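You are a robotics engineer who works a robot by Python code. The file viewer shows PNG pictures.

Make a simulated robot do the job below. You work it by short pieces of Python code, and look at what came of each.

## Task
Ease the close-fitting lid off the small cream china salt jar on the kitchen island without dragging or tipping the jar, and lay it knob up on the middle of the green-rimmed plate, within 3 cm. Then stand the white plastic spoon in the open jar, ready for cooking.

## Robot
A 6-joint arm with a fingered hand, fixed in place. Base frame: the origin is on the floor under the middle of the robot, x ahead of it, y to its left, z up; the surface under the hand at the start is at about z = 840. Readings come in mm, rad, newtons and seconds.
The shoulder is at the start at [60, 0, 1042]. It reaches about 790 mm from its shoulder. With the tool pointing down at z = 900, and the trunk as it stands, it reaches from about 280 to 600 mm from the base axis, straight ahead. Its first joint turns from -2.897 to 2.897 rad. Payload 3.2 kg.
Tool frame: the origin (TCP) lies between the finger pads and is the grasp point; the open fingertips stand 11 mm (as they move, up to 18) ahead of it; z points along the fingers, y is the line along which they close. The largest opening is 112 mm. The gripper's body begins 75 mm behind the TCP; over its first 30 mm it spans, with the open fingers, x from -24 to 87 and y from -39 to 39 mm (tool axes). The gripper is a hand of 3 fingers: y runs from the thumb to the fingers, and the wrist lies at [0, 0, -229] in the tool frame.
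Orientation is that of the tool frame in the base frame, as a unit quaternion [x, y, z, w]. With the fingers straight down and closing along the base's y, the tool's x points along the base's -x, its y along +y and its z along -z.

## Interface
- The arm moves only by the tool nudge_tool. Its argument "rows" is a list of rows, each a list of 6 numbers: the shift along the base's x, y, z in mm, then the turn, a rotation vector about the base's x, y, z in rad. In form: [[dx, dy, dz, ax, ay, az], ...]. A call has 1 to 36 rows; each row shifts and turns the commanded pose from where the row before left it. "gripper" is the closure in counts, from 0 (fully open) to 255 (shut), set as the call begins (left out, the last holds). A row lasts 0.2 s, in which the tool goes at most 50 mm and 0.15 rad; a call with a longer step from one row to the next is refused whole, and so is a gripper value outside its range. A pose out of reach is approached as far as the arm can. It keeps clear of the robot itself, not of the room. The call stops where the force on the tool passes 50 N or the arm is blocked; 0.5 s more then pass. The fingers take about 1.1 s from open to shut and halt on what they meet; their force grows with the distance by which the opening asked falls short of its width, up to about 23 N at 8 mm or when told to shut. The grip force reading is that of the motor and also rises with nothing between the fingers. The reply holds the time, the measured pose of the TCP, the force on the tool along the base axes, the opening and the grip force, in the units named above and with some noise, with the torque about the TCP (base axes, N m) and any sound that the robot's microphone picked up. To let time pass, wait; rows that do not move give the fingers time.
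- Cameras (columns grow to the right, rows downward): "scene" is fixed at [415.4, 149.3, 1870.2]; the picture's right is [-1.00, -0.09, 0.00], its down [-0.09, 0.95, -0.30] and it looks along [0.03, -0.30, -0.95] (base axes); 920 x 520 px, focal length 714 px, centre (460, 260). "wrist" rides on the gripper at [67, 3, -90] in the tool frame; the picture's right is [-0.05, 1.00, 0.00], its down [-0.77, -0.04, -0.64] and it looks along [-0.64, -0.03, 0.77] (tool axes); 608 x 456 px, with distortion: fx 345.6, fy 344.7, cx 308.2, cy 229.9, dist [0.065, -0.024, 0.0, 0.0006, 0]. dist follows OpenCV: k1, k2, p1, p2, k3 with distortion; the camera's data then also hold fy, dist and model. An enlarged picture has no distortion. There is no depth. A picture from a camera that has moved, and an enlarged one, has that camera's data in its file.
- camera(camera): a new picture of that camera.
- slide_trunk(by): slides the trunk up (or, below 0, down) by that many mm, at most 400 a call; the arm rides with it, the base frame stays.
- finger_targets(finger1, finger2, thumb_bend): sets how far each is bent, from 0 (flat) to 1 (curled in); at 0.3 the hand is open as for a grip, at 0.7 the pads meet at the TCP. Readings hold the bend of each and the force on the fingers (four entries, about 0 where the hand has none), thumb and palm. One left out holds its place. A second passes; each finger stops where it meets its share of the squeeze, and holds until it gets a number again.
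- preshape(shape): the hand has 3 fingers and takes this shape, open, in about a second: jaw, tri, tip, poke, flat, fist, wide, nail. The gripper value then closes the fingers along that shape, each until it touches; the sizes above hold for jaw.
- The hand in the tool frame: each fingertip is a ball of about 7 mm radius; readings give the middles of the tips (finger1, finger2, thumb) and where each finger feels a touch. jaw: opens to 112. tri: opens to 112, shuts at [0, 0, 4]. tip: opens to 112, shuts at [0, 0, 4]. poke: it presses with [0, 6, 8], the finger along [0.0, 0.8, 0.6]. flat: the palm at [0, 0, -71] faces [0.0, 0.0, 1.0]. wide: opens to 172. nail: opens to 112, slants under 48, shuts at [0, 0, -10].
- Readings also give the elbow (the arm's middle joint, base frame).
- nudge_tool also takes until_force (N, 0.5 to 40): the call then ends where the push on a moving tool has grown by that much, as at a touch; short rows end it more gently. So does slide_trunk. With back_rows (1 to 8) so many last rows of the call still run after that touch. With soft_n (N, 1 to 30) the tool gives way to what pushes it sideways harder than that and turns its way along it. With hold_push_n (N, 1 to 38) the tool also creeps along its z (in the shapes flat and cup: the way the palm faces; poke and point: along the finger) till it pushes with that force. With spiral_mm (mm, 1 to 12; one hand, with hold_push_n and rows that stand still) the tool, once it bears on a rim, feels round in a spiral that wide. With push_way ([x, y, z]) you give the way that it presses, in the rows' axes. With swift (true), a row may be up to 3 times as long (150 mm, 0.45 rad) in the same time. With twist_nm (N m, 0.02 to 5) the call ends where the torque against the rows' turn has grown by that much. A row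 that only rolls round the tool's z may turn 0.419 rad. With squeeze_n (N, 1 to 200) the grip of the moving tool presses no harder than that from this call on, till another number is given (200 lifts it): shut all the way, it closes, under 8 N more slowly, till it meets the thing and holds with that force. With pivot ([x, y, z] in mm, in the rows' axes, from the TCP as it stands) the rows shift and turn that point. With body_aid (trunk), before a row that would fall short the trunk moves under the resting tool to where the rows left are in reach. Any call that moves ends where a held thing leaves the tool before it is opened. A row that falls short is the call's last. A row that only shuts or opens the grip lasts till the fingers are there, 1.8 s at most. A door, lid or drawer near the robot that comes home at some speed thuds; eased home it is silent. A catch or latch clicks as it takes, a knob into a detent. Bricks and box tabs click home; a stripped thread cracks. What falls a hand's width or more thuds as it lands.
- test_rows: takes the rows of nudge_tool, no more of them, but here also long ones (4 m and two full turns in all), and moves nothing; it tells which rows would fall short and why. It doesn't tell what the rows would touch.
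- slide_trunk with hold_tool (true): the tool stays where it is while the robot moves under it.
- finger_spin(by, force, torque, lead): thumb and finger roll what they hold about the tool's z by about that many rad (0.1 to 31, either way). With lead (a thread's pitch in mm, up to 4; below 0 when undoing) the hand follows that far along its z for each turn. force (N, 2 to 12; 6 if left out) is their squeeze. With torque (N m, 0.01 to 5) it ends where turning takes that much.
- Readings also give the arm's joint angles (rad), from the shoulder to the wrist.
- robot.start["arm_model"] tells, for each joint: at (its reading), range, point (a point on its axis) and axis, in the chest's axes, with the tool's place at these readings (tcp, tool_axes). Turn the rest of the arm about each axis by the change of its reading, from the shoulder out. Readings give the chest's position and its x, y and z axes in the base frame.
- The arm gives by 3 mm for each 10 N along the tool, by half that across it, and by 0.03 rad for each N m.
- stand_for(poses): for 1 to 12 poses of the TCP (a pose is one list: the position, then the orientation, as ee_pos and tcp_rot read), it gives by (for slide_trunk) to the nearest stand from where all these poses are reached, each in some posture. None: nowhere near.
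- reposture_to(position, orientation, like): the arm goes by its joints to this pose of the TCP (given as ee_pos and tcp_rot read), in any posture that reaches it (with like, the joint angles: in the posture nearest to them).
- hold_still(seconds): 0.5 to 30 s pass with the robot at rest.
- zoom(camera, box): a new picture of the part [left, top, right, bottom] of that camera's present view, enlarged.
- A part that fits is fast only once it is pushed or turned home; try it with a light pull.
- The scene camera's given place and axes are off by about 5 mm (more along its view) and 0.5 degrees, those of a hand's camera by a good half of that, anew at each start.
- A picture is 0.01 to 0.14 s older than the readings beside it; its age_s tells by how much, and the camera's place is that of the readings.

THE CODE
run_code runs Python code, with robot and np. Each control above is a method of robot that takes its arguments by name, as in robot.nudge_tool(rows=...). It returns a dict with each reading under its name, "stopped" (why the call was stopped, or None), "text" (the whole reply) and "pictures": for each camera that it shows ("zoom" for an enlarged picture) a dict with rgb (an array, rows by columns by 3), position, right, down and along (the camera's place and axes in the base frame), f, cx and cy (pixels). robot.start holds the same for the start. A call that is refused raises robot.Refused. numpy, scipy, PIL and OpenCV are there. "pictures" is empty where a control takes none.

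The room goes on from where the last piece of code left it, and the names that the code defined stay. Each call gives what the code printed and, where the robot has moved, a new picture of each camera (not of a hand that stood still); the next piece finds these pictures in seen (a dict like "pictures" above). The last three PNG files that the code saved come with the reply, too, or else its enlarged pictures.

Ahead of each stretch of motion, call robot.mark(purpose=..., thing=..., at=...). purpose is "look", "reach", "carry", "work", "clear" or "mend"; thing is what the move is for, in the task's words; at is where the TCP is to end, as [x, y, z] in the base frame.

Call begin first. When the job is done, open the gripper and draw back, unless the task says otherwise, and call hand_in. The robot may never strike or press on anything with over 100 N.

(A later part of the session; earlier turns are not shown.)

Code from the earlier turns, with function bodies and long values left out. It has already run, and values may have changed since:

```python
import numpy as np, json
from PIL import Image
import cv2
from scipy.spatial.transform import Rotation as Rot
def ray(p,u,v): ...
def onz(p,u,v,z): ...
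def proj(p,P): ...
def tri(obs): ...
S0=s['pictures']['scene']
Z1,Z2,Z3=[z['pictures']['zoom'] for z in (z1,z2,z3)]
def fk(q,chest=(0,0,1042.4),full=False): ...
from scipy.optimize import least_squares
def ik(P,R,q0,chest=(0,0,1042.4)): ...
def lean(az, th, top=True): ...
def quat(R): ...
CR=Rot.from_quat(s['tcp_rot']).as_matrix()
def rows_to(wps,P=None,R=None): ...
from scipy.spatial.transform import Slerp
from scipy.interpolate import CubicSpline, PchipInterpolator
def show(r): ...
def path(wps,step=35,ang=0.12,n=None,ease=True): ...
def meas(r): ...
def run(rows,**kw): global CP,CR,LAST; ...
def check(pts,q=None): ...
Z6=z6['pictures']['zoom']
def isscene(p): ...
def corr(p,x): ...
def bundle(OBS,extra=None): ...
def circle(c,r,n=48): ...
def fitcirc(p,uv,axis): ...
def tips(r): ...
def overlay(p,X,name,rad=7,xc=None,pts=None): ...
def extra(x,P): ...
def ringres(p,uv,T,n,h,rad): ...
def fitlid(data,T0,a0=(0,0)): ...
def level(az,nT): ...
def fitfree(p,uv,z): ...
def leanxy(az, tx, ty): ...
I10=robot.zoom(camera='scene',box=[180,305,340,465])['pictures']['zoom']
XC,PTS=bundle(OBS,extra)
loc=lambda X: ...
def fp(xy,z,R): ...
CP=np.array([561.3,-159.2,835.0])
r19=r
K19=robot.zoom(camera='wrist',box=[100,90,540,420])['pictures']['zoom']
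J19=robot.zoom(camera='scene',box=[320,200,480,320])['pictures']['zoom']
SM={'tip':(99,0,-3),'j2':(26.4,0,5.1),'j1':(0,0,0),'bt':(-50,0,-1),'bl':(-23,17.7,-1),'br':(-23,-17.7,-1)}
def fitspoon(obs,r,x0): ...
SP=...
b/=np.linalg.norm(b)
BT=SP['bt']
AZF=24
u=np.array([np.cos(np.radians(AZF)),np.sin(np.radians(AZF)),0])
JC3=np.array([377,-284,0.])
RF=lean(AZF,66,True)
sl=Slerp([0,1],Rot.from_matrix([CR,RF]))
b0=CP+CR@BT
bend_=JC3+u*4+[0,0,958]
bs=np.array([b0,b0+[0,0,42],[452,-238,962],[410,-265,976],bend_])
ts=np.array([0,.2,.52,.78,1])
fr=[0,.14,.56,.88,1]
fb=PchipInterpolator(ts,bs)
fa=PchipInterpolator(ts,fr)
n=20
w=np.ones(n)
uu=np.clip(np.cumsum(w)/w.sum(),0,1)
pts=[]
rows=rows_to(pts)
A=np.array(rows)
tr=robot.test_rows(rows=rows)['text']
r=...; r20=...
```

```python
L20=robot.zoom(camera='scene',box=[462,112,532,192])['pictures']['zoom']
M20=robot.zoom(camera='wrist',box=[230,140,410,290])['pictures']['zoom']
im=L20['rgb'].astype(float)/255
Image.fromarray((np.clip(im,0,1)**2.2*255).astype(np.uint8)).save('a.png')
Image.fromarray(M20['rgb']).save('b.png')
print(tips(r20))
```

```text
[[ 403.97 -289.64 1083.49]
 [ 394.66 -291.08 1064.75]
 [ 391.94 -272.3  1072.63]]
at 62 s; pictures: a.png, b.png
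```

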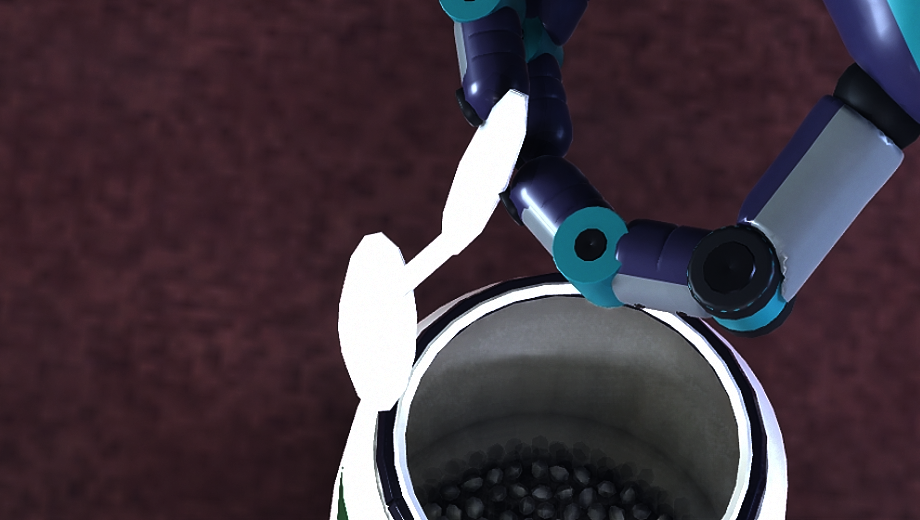

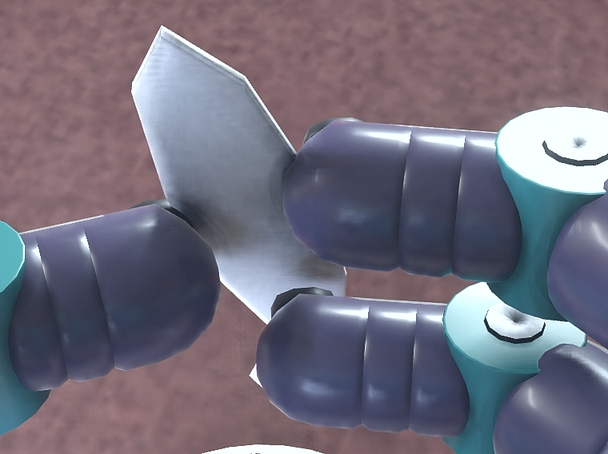

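```python
SM.update({'h1l':(91,4.7,-1.9),'h1r':(91,-4.7,-1.9),'h2l':(71.4,7.4,-0.5),'h2r':(71.4,-7.4,-0.5),'h3l':(46.8,7.4,1.5),'h3r':(46.8,-7.4,1.5),'h4l':(27,4.4,3),'h4r':(27,-4.4,3),'j2c':(27,0,3),'j1c':(3,0,-1)})
tt=np.linspace(0,2*np.pi,400);RIM=np.stack([-23+27*np.cos(tt),17.7*np.sin(tt),-1+0*tt],1)
def spw(x,r,L):
    p,R=meas(r);L=np.atleast_2d(L)*[1,-1,-1]-[65,0,0]
    return p+(x[:3]+L@Rot.from_rotvec(x[3:]).as_matrix().T)@R.T
def fit2(obs,rims,r,x0):
    def f(x):
        res=[]
        for pic,k,u,v in obs:
            X=spw(x,r,SM[k])[0];d=np.linalg.norm(X-pic['position'])
            res+=list((proj(corr(pic,XC),X)[0]-[u,v])*d/pic['f']/(1.5 if isscene(pic) else 0.6))
        X=spw(x,r,RIM)
        for pic,uv in rims:
            q=proj(corr(pic,XC),X);sc=np.linalg.norm(X[0]-pic['position'])/pic['f']
            res+=[np.min(np.linalg.norm(q-a,axis=1))*sc/1.5 for a in np.array(uv)]
        return np.r_[res,(x[:3]-x0[:3])/[6,4,3]]
    o=least_squares(f,x0,x_scale=[1,1,1,.02,.02,.02]);print('fit',o.x[:3],np.degrees(o.x[3:]),'rms',np.sqrt(np.mean(o.fun**2)))
    p,R=meas(r);out={k:R.T@(spw(o.x,r,SM[k])[0]-p) for k in SM}
    for k in ('tip','j2','j1','bt','bl','br'):print(k,out[k],spw(o.x,r,SM[k])[0])
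    return o.x,out
obs=[(M20,'tip',162,26),(M20,'h1l',131,92),(M20,'h1r',245,76),(M20,'h3r',346,268),(L20,'tip',527,94),(L20,'j2c',449,243),(L20,'j1c',407,279)]
rims=[(L20,[(378,233),(363,236),(347,268),(338,315),(344,362),(360,399),(385,411),(403,398),(415,360),(416,318),(399,248)])]
xs,SP=fit2(obs,rims,r20,np.array([2,-1,-4,0,0.6,-0.3]))
b=SP['bt']-SP['tip'];b/=np.linalg.norm(b);print(b,CR@b)
allp=spw(xs,r20,np.r_[RIM[::8],np.array(list(SM.values()))])
overlay(L20,tips(r20),'a.png',pts=allp);overlay(M20,tips(r20),'b.png',pts=allp)
Q=[(246,350),(262,315),(290,299),(325,300),(355,322),(367,365),(355,408),(315,428),(275,420),(250,392)]
W20=robot.camera(camera='wrist')['pictures']['wrist'];print(fitfree(W20,Q,938))
```

```text
fit [ 2.91 -0.67 -2.59] [-1.49 33.39 -8.1 ] rms 0.4754556189798819
tip [ 32.63  -5.5  -18.67] [ 398.23 -275.78 1107.05]
j2 [-31.76   4.83  14.25] [ 406.51 -283.73 1034.91]
j1 [-50.75   8.46  32.94] [ 416.7  -283.24 1010.03]
bt [-91.47  15.47  61.1 ] [ 428.27 -285.96  961.46]
bl [-71.41  -5.85  47.49] [ 415.45 -268.24  985.2 ]
br [-66.96  29.2   45.2 ] [ 429.56 -300.29  990.35]
[-0.83  0.14  0.54] [ 0.19 -0.07 -0.98]
(array([ 376.46, -285.37,   38.2 ]), np.float64(1.3561513802916494))
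at 62 s; pictures: a.png, b.png
```

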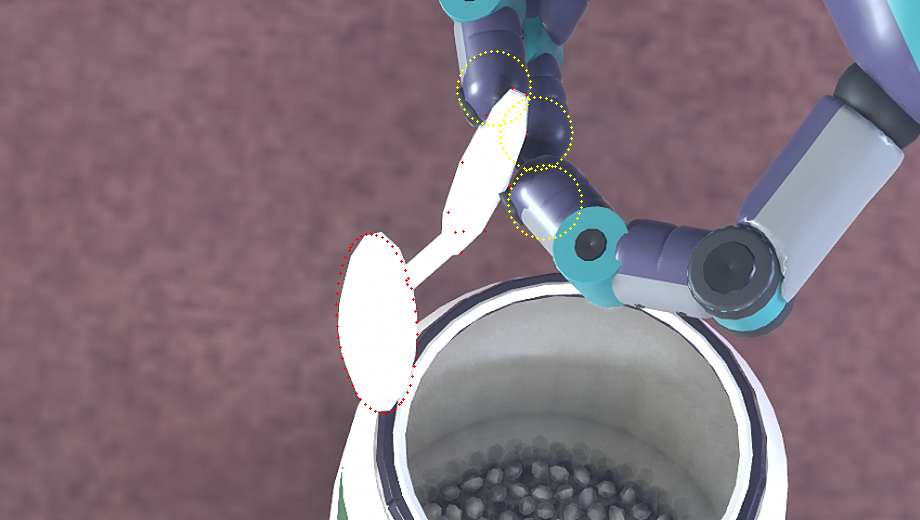

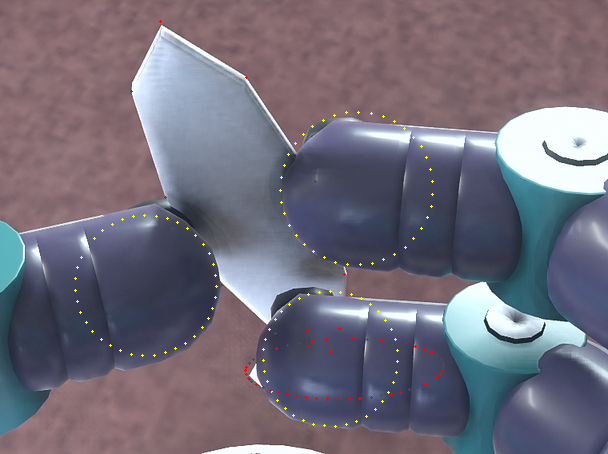

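```python
BT=SP['bt'];JC3=np.array([376.7,-284.6,0.])
bw=CR@b;want=np.array([0,0,-1.])-u*np.tan(np.radians(5));want/=np.linalg.norm(want)
RF2=Rot.align_vectors([want],[bw])[0].as_matrix()@CR;print(RF2[:,2],RF2[:,1])
sl=Slerp([0,1],Rot.from_matrix([CR,RF2]));b0=CP+CR@BT
bs=np.array([b0,JC3+[22,0,960],JC3+[4,0.5,942],JC3+[3,1,868]]);ts=np.array([0,.25,.45,1]);fr=[0,.25,.5,1]
fb=PchipInterpolator(ts,bs);fa=PchipInterpolator(ts,fr)
n=16;w=np.ones(n);w[[0,-1]]=.3;w[[1,-2]]=.65;uu=np.clip(np.cumsum(w)/w.sum(),0,1)
pts=[]
for a in uu:
    R=sl(float(np.clip(fa(a),0,1))).as_matrix();pts.append((fb(a)-R@BT,R))
check(pts[::3]);rows=rows_to(pts)
print([(round(np.linalg.norm(fb(a)[:2]-JC3[:2])),round(float(fb(a)[2]))) for a in uu])
tr=robot.test_rows(rows=rows)['text'];print(tr)
if tr.startswith('every'):
    robot.mark(purpose='carry',thing='white plastic spoon',at=(pts[-1][0]-[0,0,20]).tolist())
    r=run(rows+[[0]*6]*2);show(r);r21=r
    K21=robot.zoom(camera='wrist',box=[180,120,460,330])['pictures']['zoom']
    J21=robot.zoom(camera='scene',box=[460,130,580,240])['pictures']['zoom']
```

```text
[ 0.7   0.38 -0.61] [ 0.38 -0.92 -0.14]
[ 401. -279. 1069.] [ 1.18  0.47  0.    1.74  0.73  1.6  -1.08] 0.0
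[ 385. -279. 1070.] [ 1.2   0.44  0.    1.74  0.66  1.62 -1.03] 0.0
[ 372. -279. 1055.] [ 1.22  0.44  0.    1.75  0.6   1.6  -0.99] 0.0
[ 378. -280. 1031.] [ 1.19  0.48  0.    1.74  0.6   1.53 -0.93] 0.0
[ 384. -280. 1001.] [ 1.16  0.53  0.    1.74  0.61  1.46 -0.9 ] 0.0
[ 387. -281.  979.] [ 1.14  0.58  0.    1.75  0.63  1.4  -0.89] 0.0
[(47, 960), (42, 960), (33, 960), (26, 960), (18, 959), (10, 953), (4, 944), (4, 937), (4, 928), (3, 920), (3, 911), (3, 901), (3, 890), (3, 879), (3, 872), (3, 868)]
every row is in reach
fingertips at the last pose, as now bent (base frame): [[390.0, -292.0, 992.0], [377.0, -292.0, 978.0], [377.0, -275.0, 987.0]]
cmd [ 386.83 -280.56  978.82] err [ 1.17 -1.44  1.18] [-0.13 -0.39  0.35]
stopped None
t 66.0
ee_pos [388.0, -282.0, 980.0]
tcp_rot [0.883, 0.147, 0.421, -0.146]
wrist_force [0.6, -0.1, 0.0]
moment [0.03, 0.02, 0.01]
width 4.4
finger_force 4.8
bend [0.73, 0.76, 0.9]
finger forces [3.3, 0.0, 0.0, 0.0, 3.3, 0.0]
fingertips [[10.8, 9.4, -9.6], [-10.0, 6.8, -10.4], [-0.6, -11.4, -8.8]]
joint angles [1.143, 0.579, 0.0, 1.738, 0.623, 1.412, -0.899]
chest position [0.1, 0.6, 1042.4]
mean force [-0.13, -0.22, -0.77]
touch [[6.8, 4.1, -5.1], None, [5.1, -7.2, -2.8]]
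joints allow a turn about the tool's z of [3.84, -2.094]
at 66 s; pictures: scene, wrist, 154_zoom.png, 155_zoom.png
```

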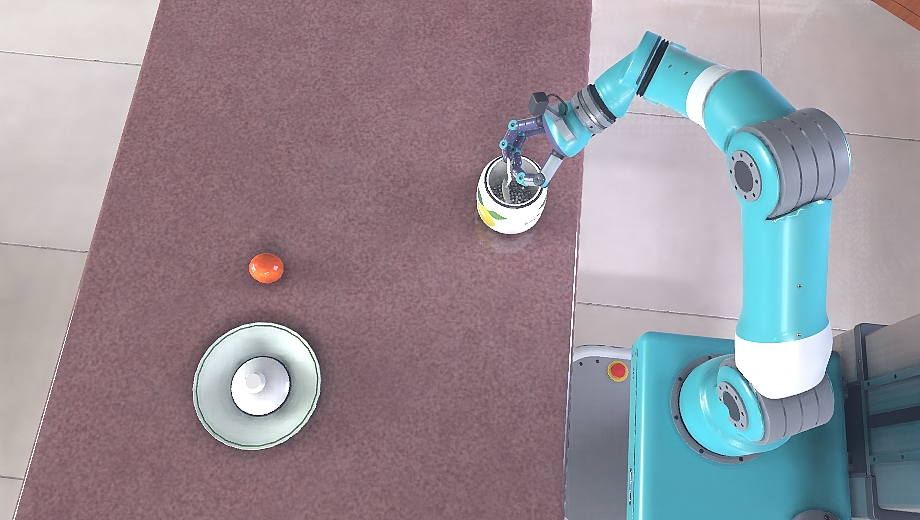

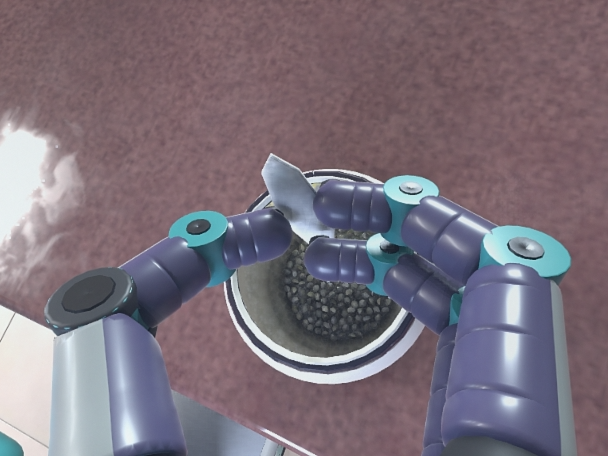

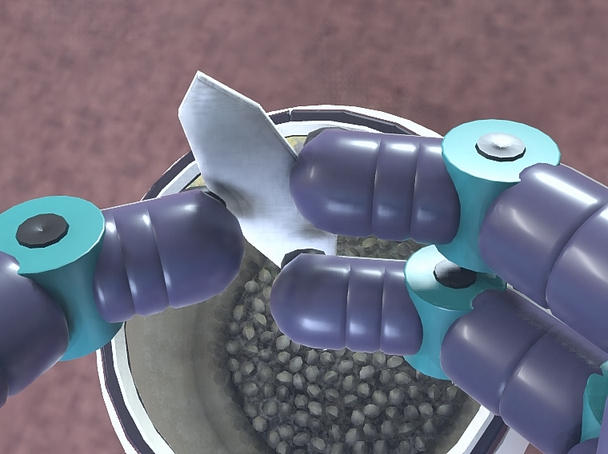

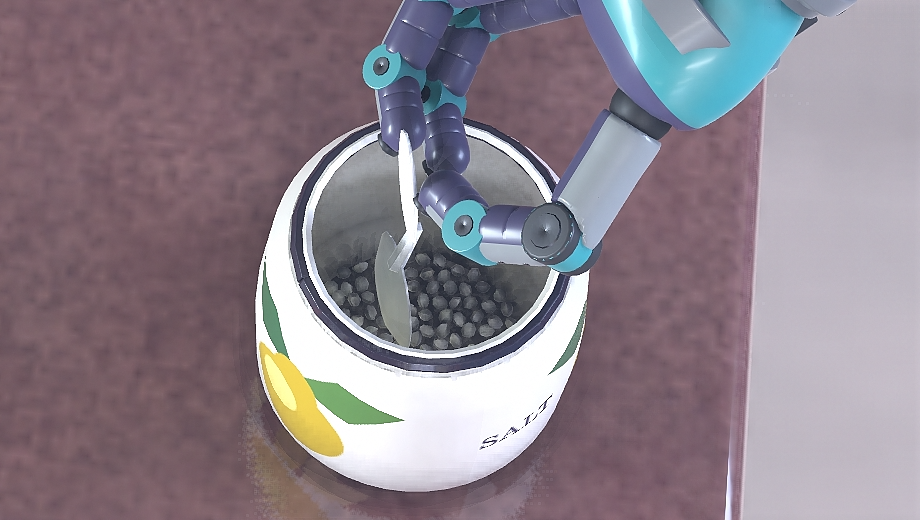

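```python
obs=[(K21,'tip',198,71),(K21,'h1l',178,112),(K21,'h1r',259,104),(J21,'tip',403,132),(J21,'j2c',413,232),(J21,'j1c',397,264)]
rims=[(J21,[(385,231),(376,258),(376,290),(384,322),(396,343),(408,346),(412,325),(408,292),(395,243)])]
xs,SP=fit2(obs,rims,r21,xs)
BT=SP['bt'];b=SP['bt']-SP['tip'];b/=np.linalg.norm(b);bw=CR@b;print(bw)
u2=np.array([np.cos(np.radians(12)),np.sin(np.radians(12)),0])
want=np.array([0,0,-1.])-u2*np.tan(np.radians(14));want/=np.linalg.norm(want)
RF3=Rot.align_vectors([want],[bw])[0].as_matrix()@CR;print(RF3[:,2],RF3[:,1],np.degrees(Rot.from_matrix(RF3@CR.T).magnitude()))
off=np.array([1,-1,1.]);P3=JC3+u2*7+[0,0,858]-RF3@BT
print('at rest',[np.round(P3-[0,0,10]+RF3@np.array(t)) for t in ([10,9,-10],[-10,7,-10],[0,-11,-9],[-10,45,-14],[0,-45,-14])])
rows,pts=path([(P3-off,RF3)],n=5,ease=False)
rows+=[[0,0,-1.5,0,0,0]]*3+[[0,0,-1,0,0,0]]*8
print(robot.test_rows(rows=rows)['text'])
robot.mark(purpose='carry',thing='white plastic spoon',at=(P3-[0,0,10]).tolist())
r=run(rows,until_force=1.5);show(r);r22=r;p,R=meas(r);print('bowl tip',p+R@BT)
K22=robot.zoom(camera='wrist',box=[180,120,460,330])['pictures']['zoom']
J22=robot.zoom(camera='scene',box=[460,130,580,240])['pictures']['zoom']
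```

```text
fit [ 1.63 -2.43 -2.82] [-3.64 36.19 -8.85] rms 0.5294182823842717
tip [ 30.47  -7.94 -20.22] [ 389.14 -278.3  1017.22]
j2 [-32.12   3.8   15.57] [ 381.02 -283.92  944.84]
j1 [-50.11   8.16  35.06] [ 385.51 -282.93  918.35]
bt [-89.32  16.32  65.01] [ 386.   -284.32  868.36]
bl [-70.03  -5.54  51.15] [ 379.55 -266.99  894.82]
br [-65.63  29.39  47.4 ] [ 392.93 -299.74  895.87]
[-0.03 -0.04 -1.  ]
[ 0.56  0.36 -0.74] [ 0.33 -0.92 -0.2 ] 12.103082494396853
at rest [array([ 415., -290.,  969.]), array([ 399., -291.,  956.]), array([ 401., -273.,  965.]), array([ 409., -328.,  952.]), array([ 387., -243.,  976.])]
every row is in reach
fingertips at the last pose, as now bent (base frame): [[415.0, -290.0, 966.0], [398.0, -290.0, 954.0], [401.0, -273.0, 963.0]]
cmd [ 409.  -280.   956.2] err [0. 0. 0.] [0. 0. 0.]
stopped stopped in row 15: the force on the tool changed by as much as was asked; the commanded pose now lies on the row's line, as far along as the tool got
t 69.5
ee_pos [409.0, -280.0, 956.2]
tcp_rot [0.925, 0.131, 0.323, -0.153]
wrist_force [-0.4, 0.0, 0.7]
moment [0.03, -0.01, 0.01]
width 3.9
finger_force 5.5
bend [0.73, 0.76, 0.92]
finger forces [4.2, 0.1, 0.1, 0.0, 4.2, 0.0]
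fingertips [[10.5, 8.8, -8.7], [-10.1, 5.2, -12.0], [0.0, -11.3, -11.2]]
joint angles [1.023, 0.623, 0.0, 1.616, 0.471, 1.312, -0.571]
chest position [-0.0, 0.6, 1042.4]
touch [[8.1, 5.4, -5.5], None, [3.7, -6.7, -4.3]]
joints allow a turn about the tool's z of [3.491, -2.443]
stopped in row 15 the force on the tool changed by as much as was asked; the commanded pose now lies on the row's line, as far along as the tool got
bowl tip [ 383.16 -283.92  847.62]
at 71 s; pictures: scene, wrist, 159_zoom.png, 160_zoom.png
```

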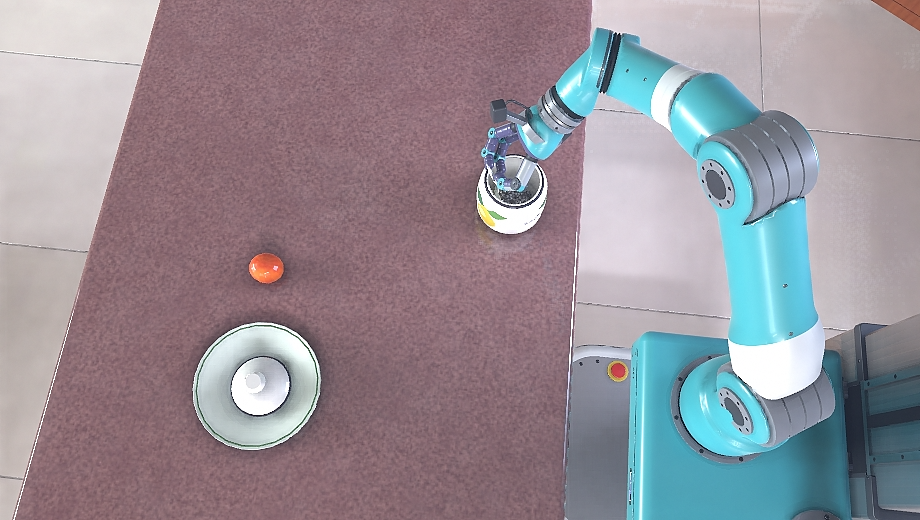

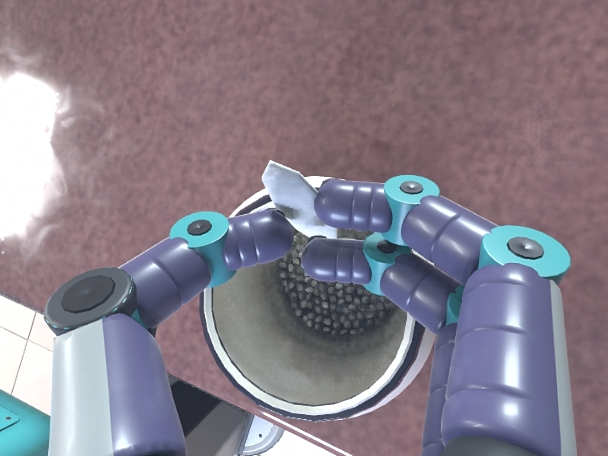

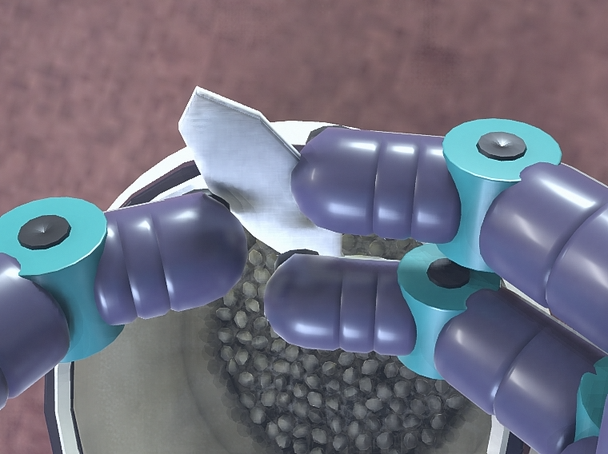

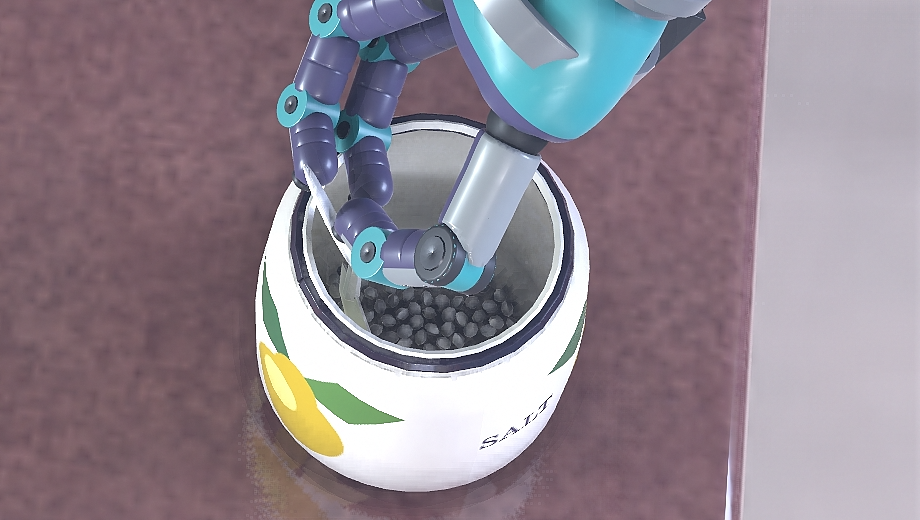

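```python
obs=[(K22,'tip',198,87),(K22,'h1l',178,125),(K22,'h1r',260,112),(J22,'tip',302,165)]
rims=[(J22,[(341,280),(343,305),(352,326),(370,335),(362,300)])]
xs,SP=fit2(obs,rims,r22,xs)
b=SP['bt']-SP['tip'];b/=np.linalg.norm(b);print(CR@b)
allp=spw(xs,r22,np.r_[RIM[::8],np.array(list(SM.values()))])
overlay(J22,tips(r22),'a.png',pts=allp);overlay(K22,tips(r22),'b.png',pts=allp)
```

```text
fit [ 1.5  -1.8  -2.67] [ 5.54 39.38 -9.97] rms 0.6007731946190173
tip [ 29.17  -6.58 -22.06] [ 416.55 -277.87  992.53]
j2 [-30.98   3.87  18.04] [ 396.92 -281.37  922.25]
j1 [-47.85   6.5   38.81] [ 396.61 -278.58  895.51]
bt [-85.19  12.75  71.49] [ 388.68 -277.66  846.15]
bl [-68.08  -8.07  53.71] [ 384.63 -262.62  874.42]
br [-61.3   26.66  54.81] [ 402.22 -293.15  871.03]
[-0.19  0.   -0.98]
at 71 s; pictures: a.png, b.png
```

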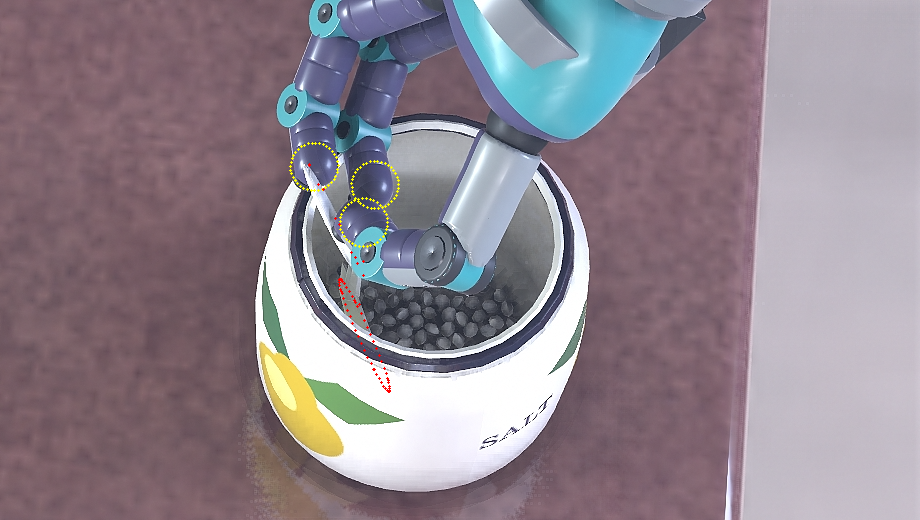

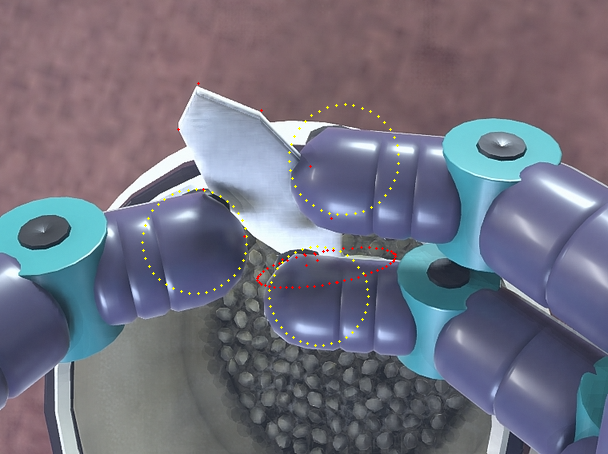

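```python
back=-CR[:,2]*0.9+np.array([0,0,0.35]);back/=np.linalg.norm(back)
st=[3,7,14,22,26,22,14,6]
end=CP+back*sum(st)
rows=[[0]*6]*3+[list(back*a)+[0,0,0] for a in st]
print(end,robot.test_rows(rows=rows)['text'])
robot.mark(purpose='clear',thing='white plastic spoon',at=end.tolist())
r=run(rows,gripper=180);show(r);r23=r
W23=robot.camera(camera='wrist')['pictures']['wrist']
J23=robot.zoom(camera='scene',box=[460,130,580,240])['pictures']['zoom']
K23=robot.zoom(camera='wrist',box=[160,80,460,305])['pictures']['zoom']
```

```text
[ 360.71 -311.85 1054.44] every row is in reach
fingertips at the last pose, as now bent (base frame): [[366.0, -321.0, 1068.0], [350.0, -321.0, 1056.0], [352.0, -304.0, 1065.0]]
cmd [ 360.71 -311.85 1054.44] err [1.19 1.95 1.46] [0. 0. 0.]
stopped None
t 78.9
ee_pos [361.9, -309.9, 1055.9]
tcp_rot [0.925, 0.131, 0.323, -0.153]
wrist_force [-0.4, -0.5, -0.5]
moment [0.0, -0.01, 0.02]
width 32.3
finger_force 0.1
bend [0.63, 0.63, 0.43]
finger forces [0.0, 0.0, 0.1, 0.0, 0.0, 0.0]
fingertips [[10.1, 22.7, -9.2], [-9.9, 22.7, -9.8], [0.4, -24.9, -10.0]]
joint angles [1.154, 0.511, 0.0, 1.408, 0.209, 1.705, -0.574]
chest position [-0.0, 0.6, 1042.4]
joints allow a turn about the tool's z of [3.491, -2.443]
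at 80 s; pictures: scene, wrist, 165_zoom.png, 166_zoom.png
```

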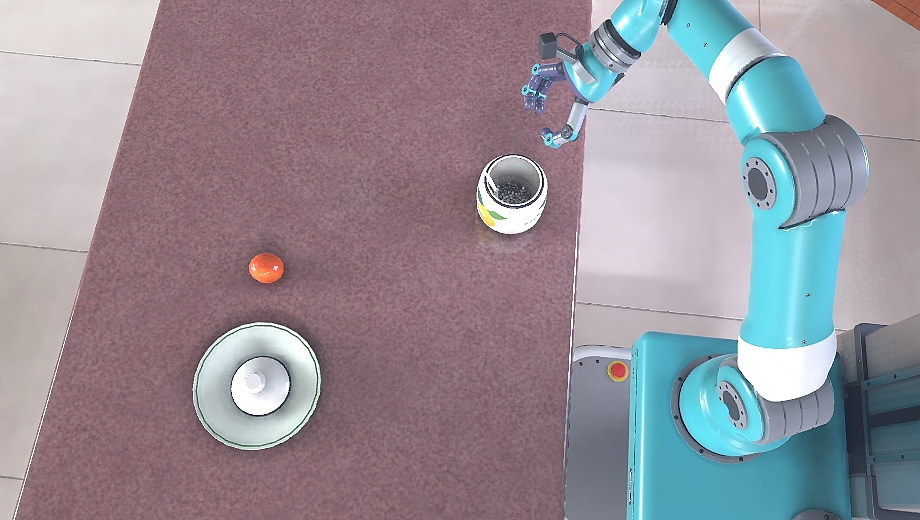

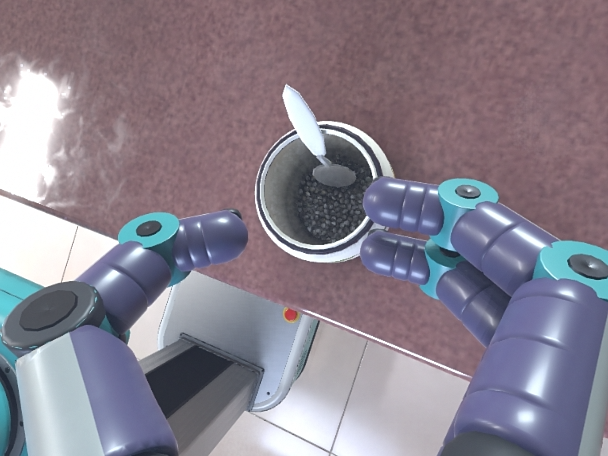

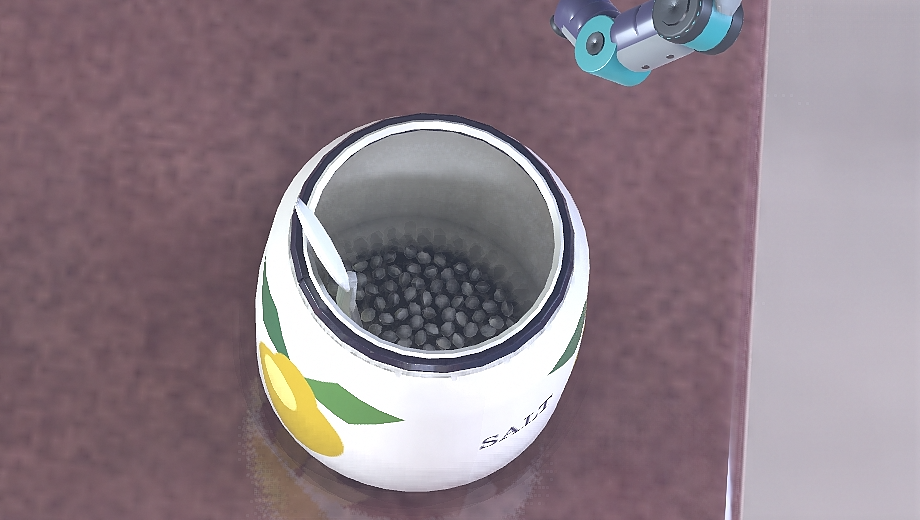

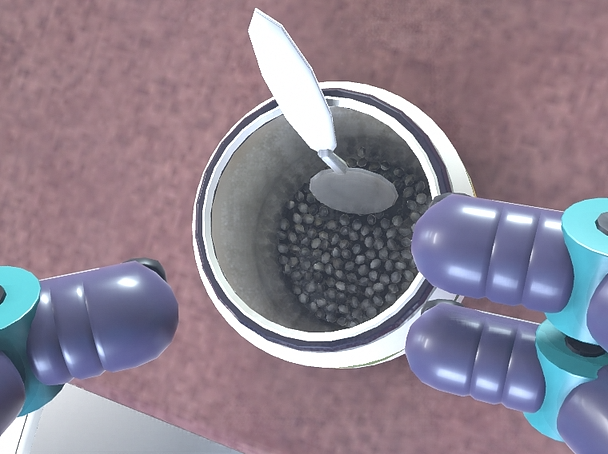

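```python
st=[5,11,14,11,5]
robot.mark(purpose='clear',thing='white plastic spoon',at=(CP+back*sum(st)).tolist())
rows=[list(back*a)+[0,0,0] for a in st]
print(robot.test_rows(rows=rows)['text'])
r=run(rows,gripper=0);show(r)
r=robot.hold_still(seconds=2)
J24=robot.zoom(camera='scene',box=[467,147,557,237])['pictures']['zoom']
I24=robot.zoom(camera='scene',box=[180,305,340,465])['pictures']['zoom']
S24=robot.camera(camera='scene')['pictures']['scene']
T=tri([(corr(J23,XC),297,199),(corr(K23,XC),256,8)]);print('handle tip',T)
B=tri([(corr(J23,XC),346,290),(corr(K23,XC),326,152)]);print('neck',B)
v=T[0]-B[0];print('lean of handle',np.degrees(np.arccos(v[2]/np.linalg.norm(v))))
def shift(a,b,box):
    l,t,rr,bb=box;g=lambda x:cv2.cvtColor(np.ascontiguousarray(x['rgb']),cv2.COLOR_RGB2GRAY)[t:bb,l:rr].astype(np.float32)
    return np.round(cv2.phaseCorrelate(g(a),g(b))[0],2)
print('jar shift px',shift(Z6,J24,(250,365,660,515)),'plate',shift(Z3,I24,(235,45,665,150)),'lid',shift(I10,I24,(360,160,565,365)),'tomato',shift(S0,S24,(240,245,295,292)))
```

```text
every row is in reach
fingertips at the last pose, as now bent (base frame): [[353.0, -347.0, 1104.0], [337.0, -350.0, 1091.0], [328.0, -305.0, 1108.0]]
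cmd [ 341.23 -324.7  1094.07] err [ 0.47 -0.1   1.43] [0. 0. 0.]
stopped None
t 81.3
ee_pos [341.7, -324.8, 1095.5]
tcp_rot [0.925, 0.131, 0.323, -0.153]
wrist_force [-0.1, 1.7, -0.4]
moment [-0.01, -0.01, -0.02]
width 111.9
finger_force 0.0
bend [0.3, 0.3, 0.27]
finger forces [0.1, 0.0, 0.0, 0.0, 0.0, 0.0]
fingertips [[9.8, 63.2, 4.8], [-10.6, 62.7, 5.0], [-0.2, -64.3, 4.3]]
joint angles [1.208, 0.513, 0.0, 1.253, 0.094, 1.909, -0.607]
chest position [0.1, 0.6, 1042.4]
joints allow a turn about the tool's z of [3.491, -2.269]
handle tip (array([ 418.54, -265.42,  995.57]), [0.45, 0.45])
neck (array([ 401.11, -273.52,  917.02]), [0.22, 0.22])
lean of handle 13.752821414654274
jar shift px [ 0.05 -0.02] plate [-0.22 -0.  ] lid [-0.  0.] tomato [ 0.01 -0.01]
at 83 s; pictures: scene, wrist, 171_zoom.png, 172_zoom.png
```

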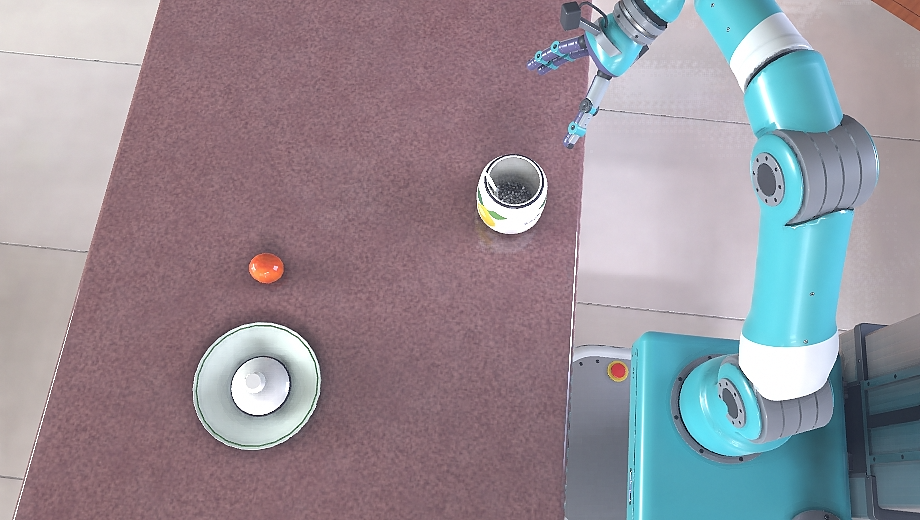

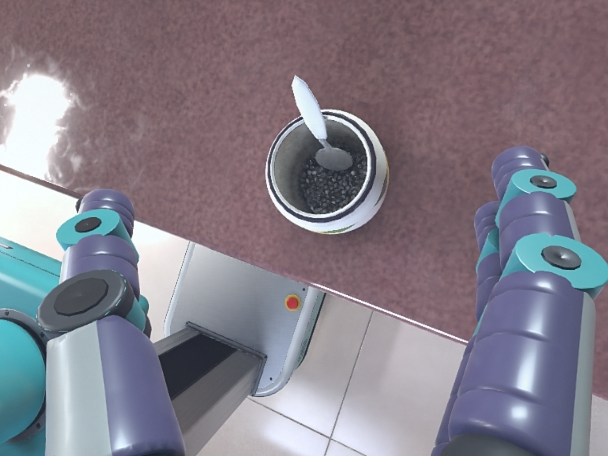

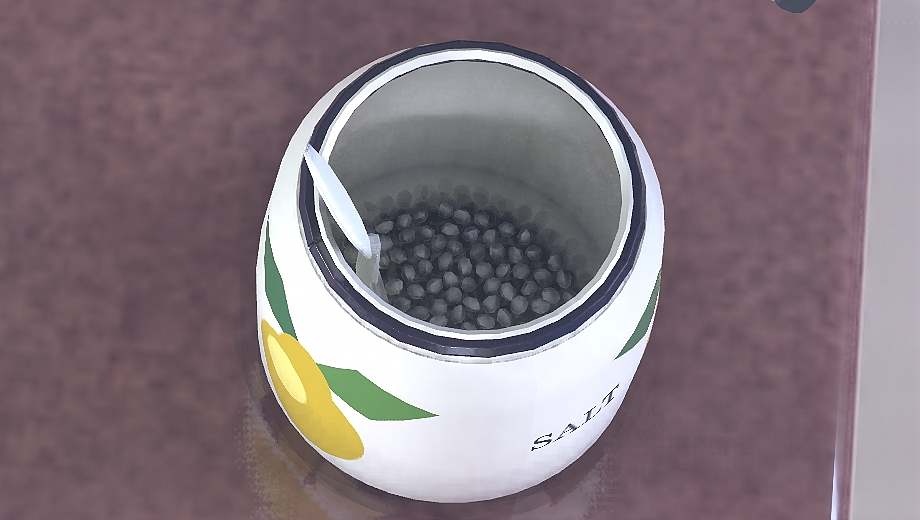

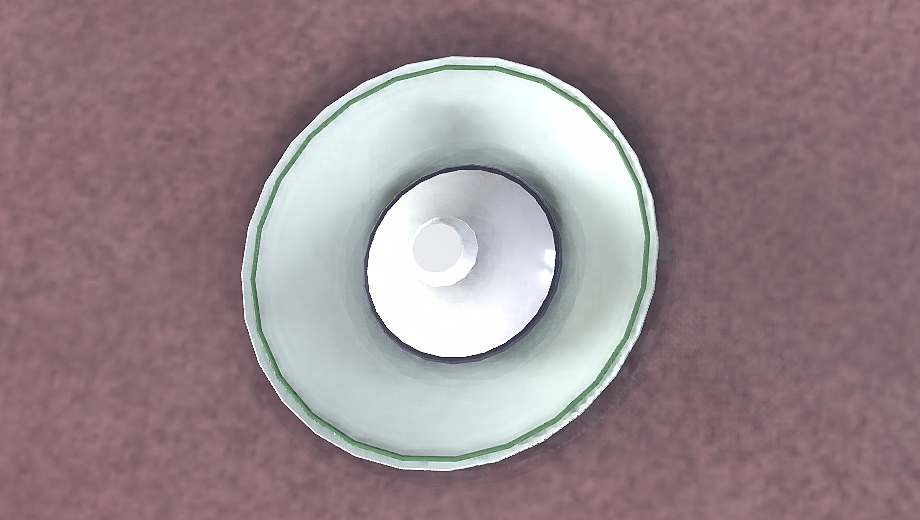

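Request:
hand_in()

```text
Handed in.
```

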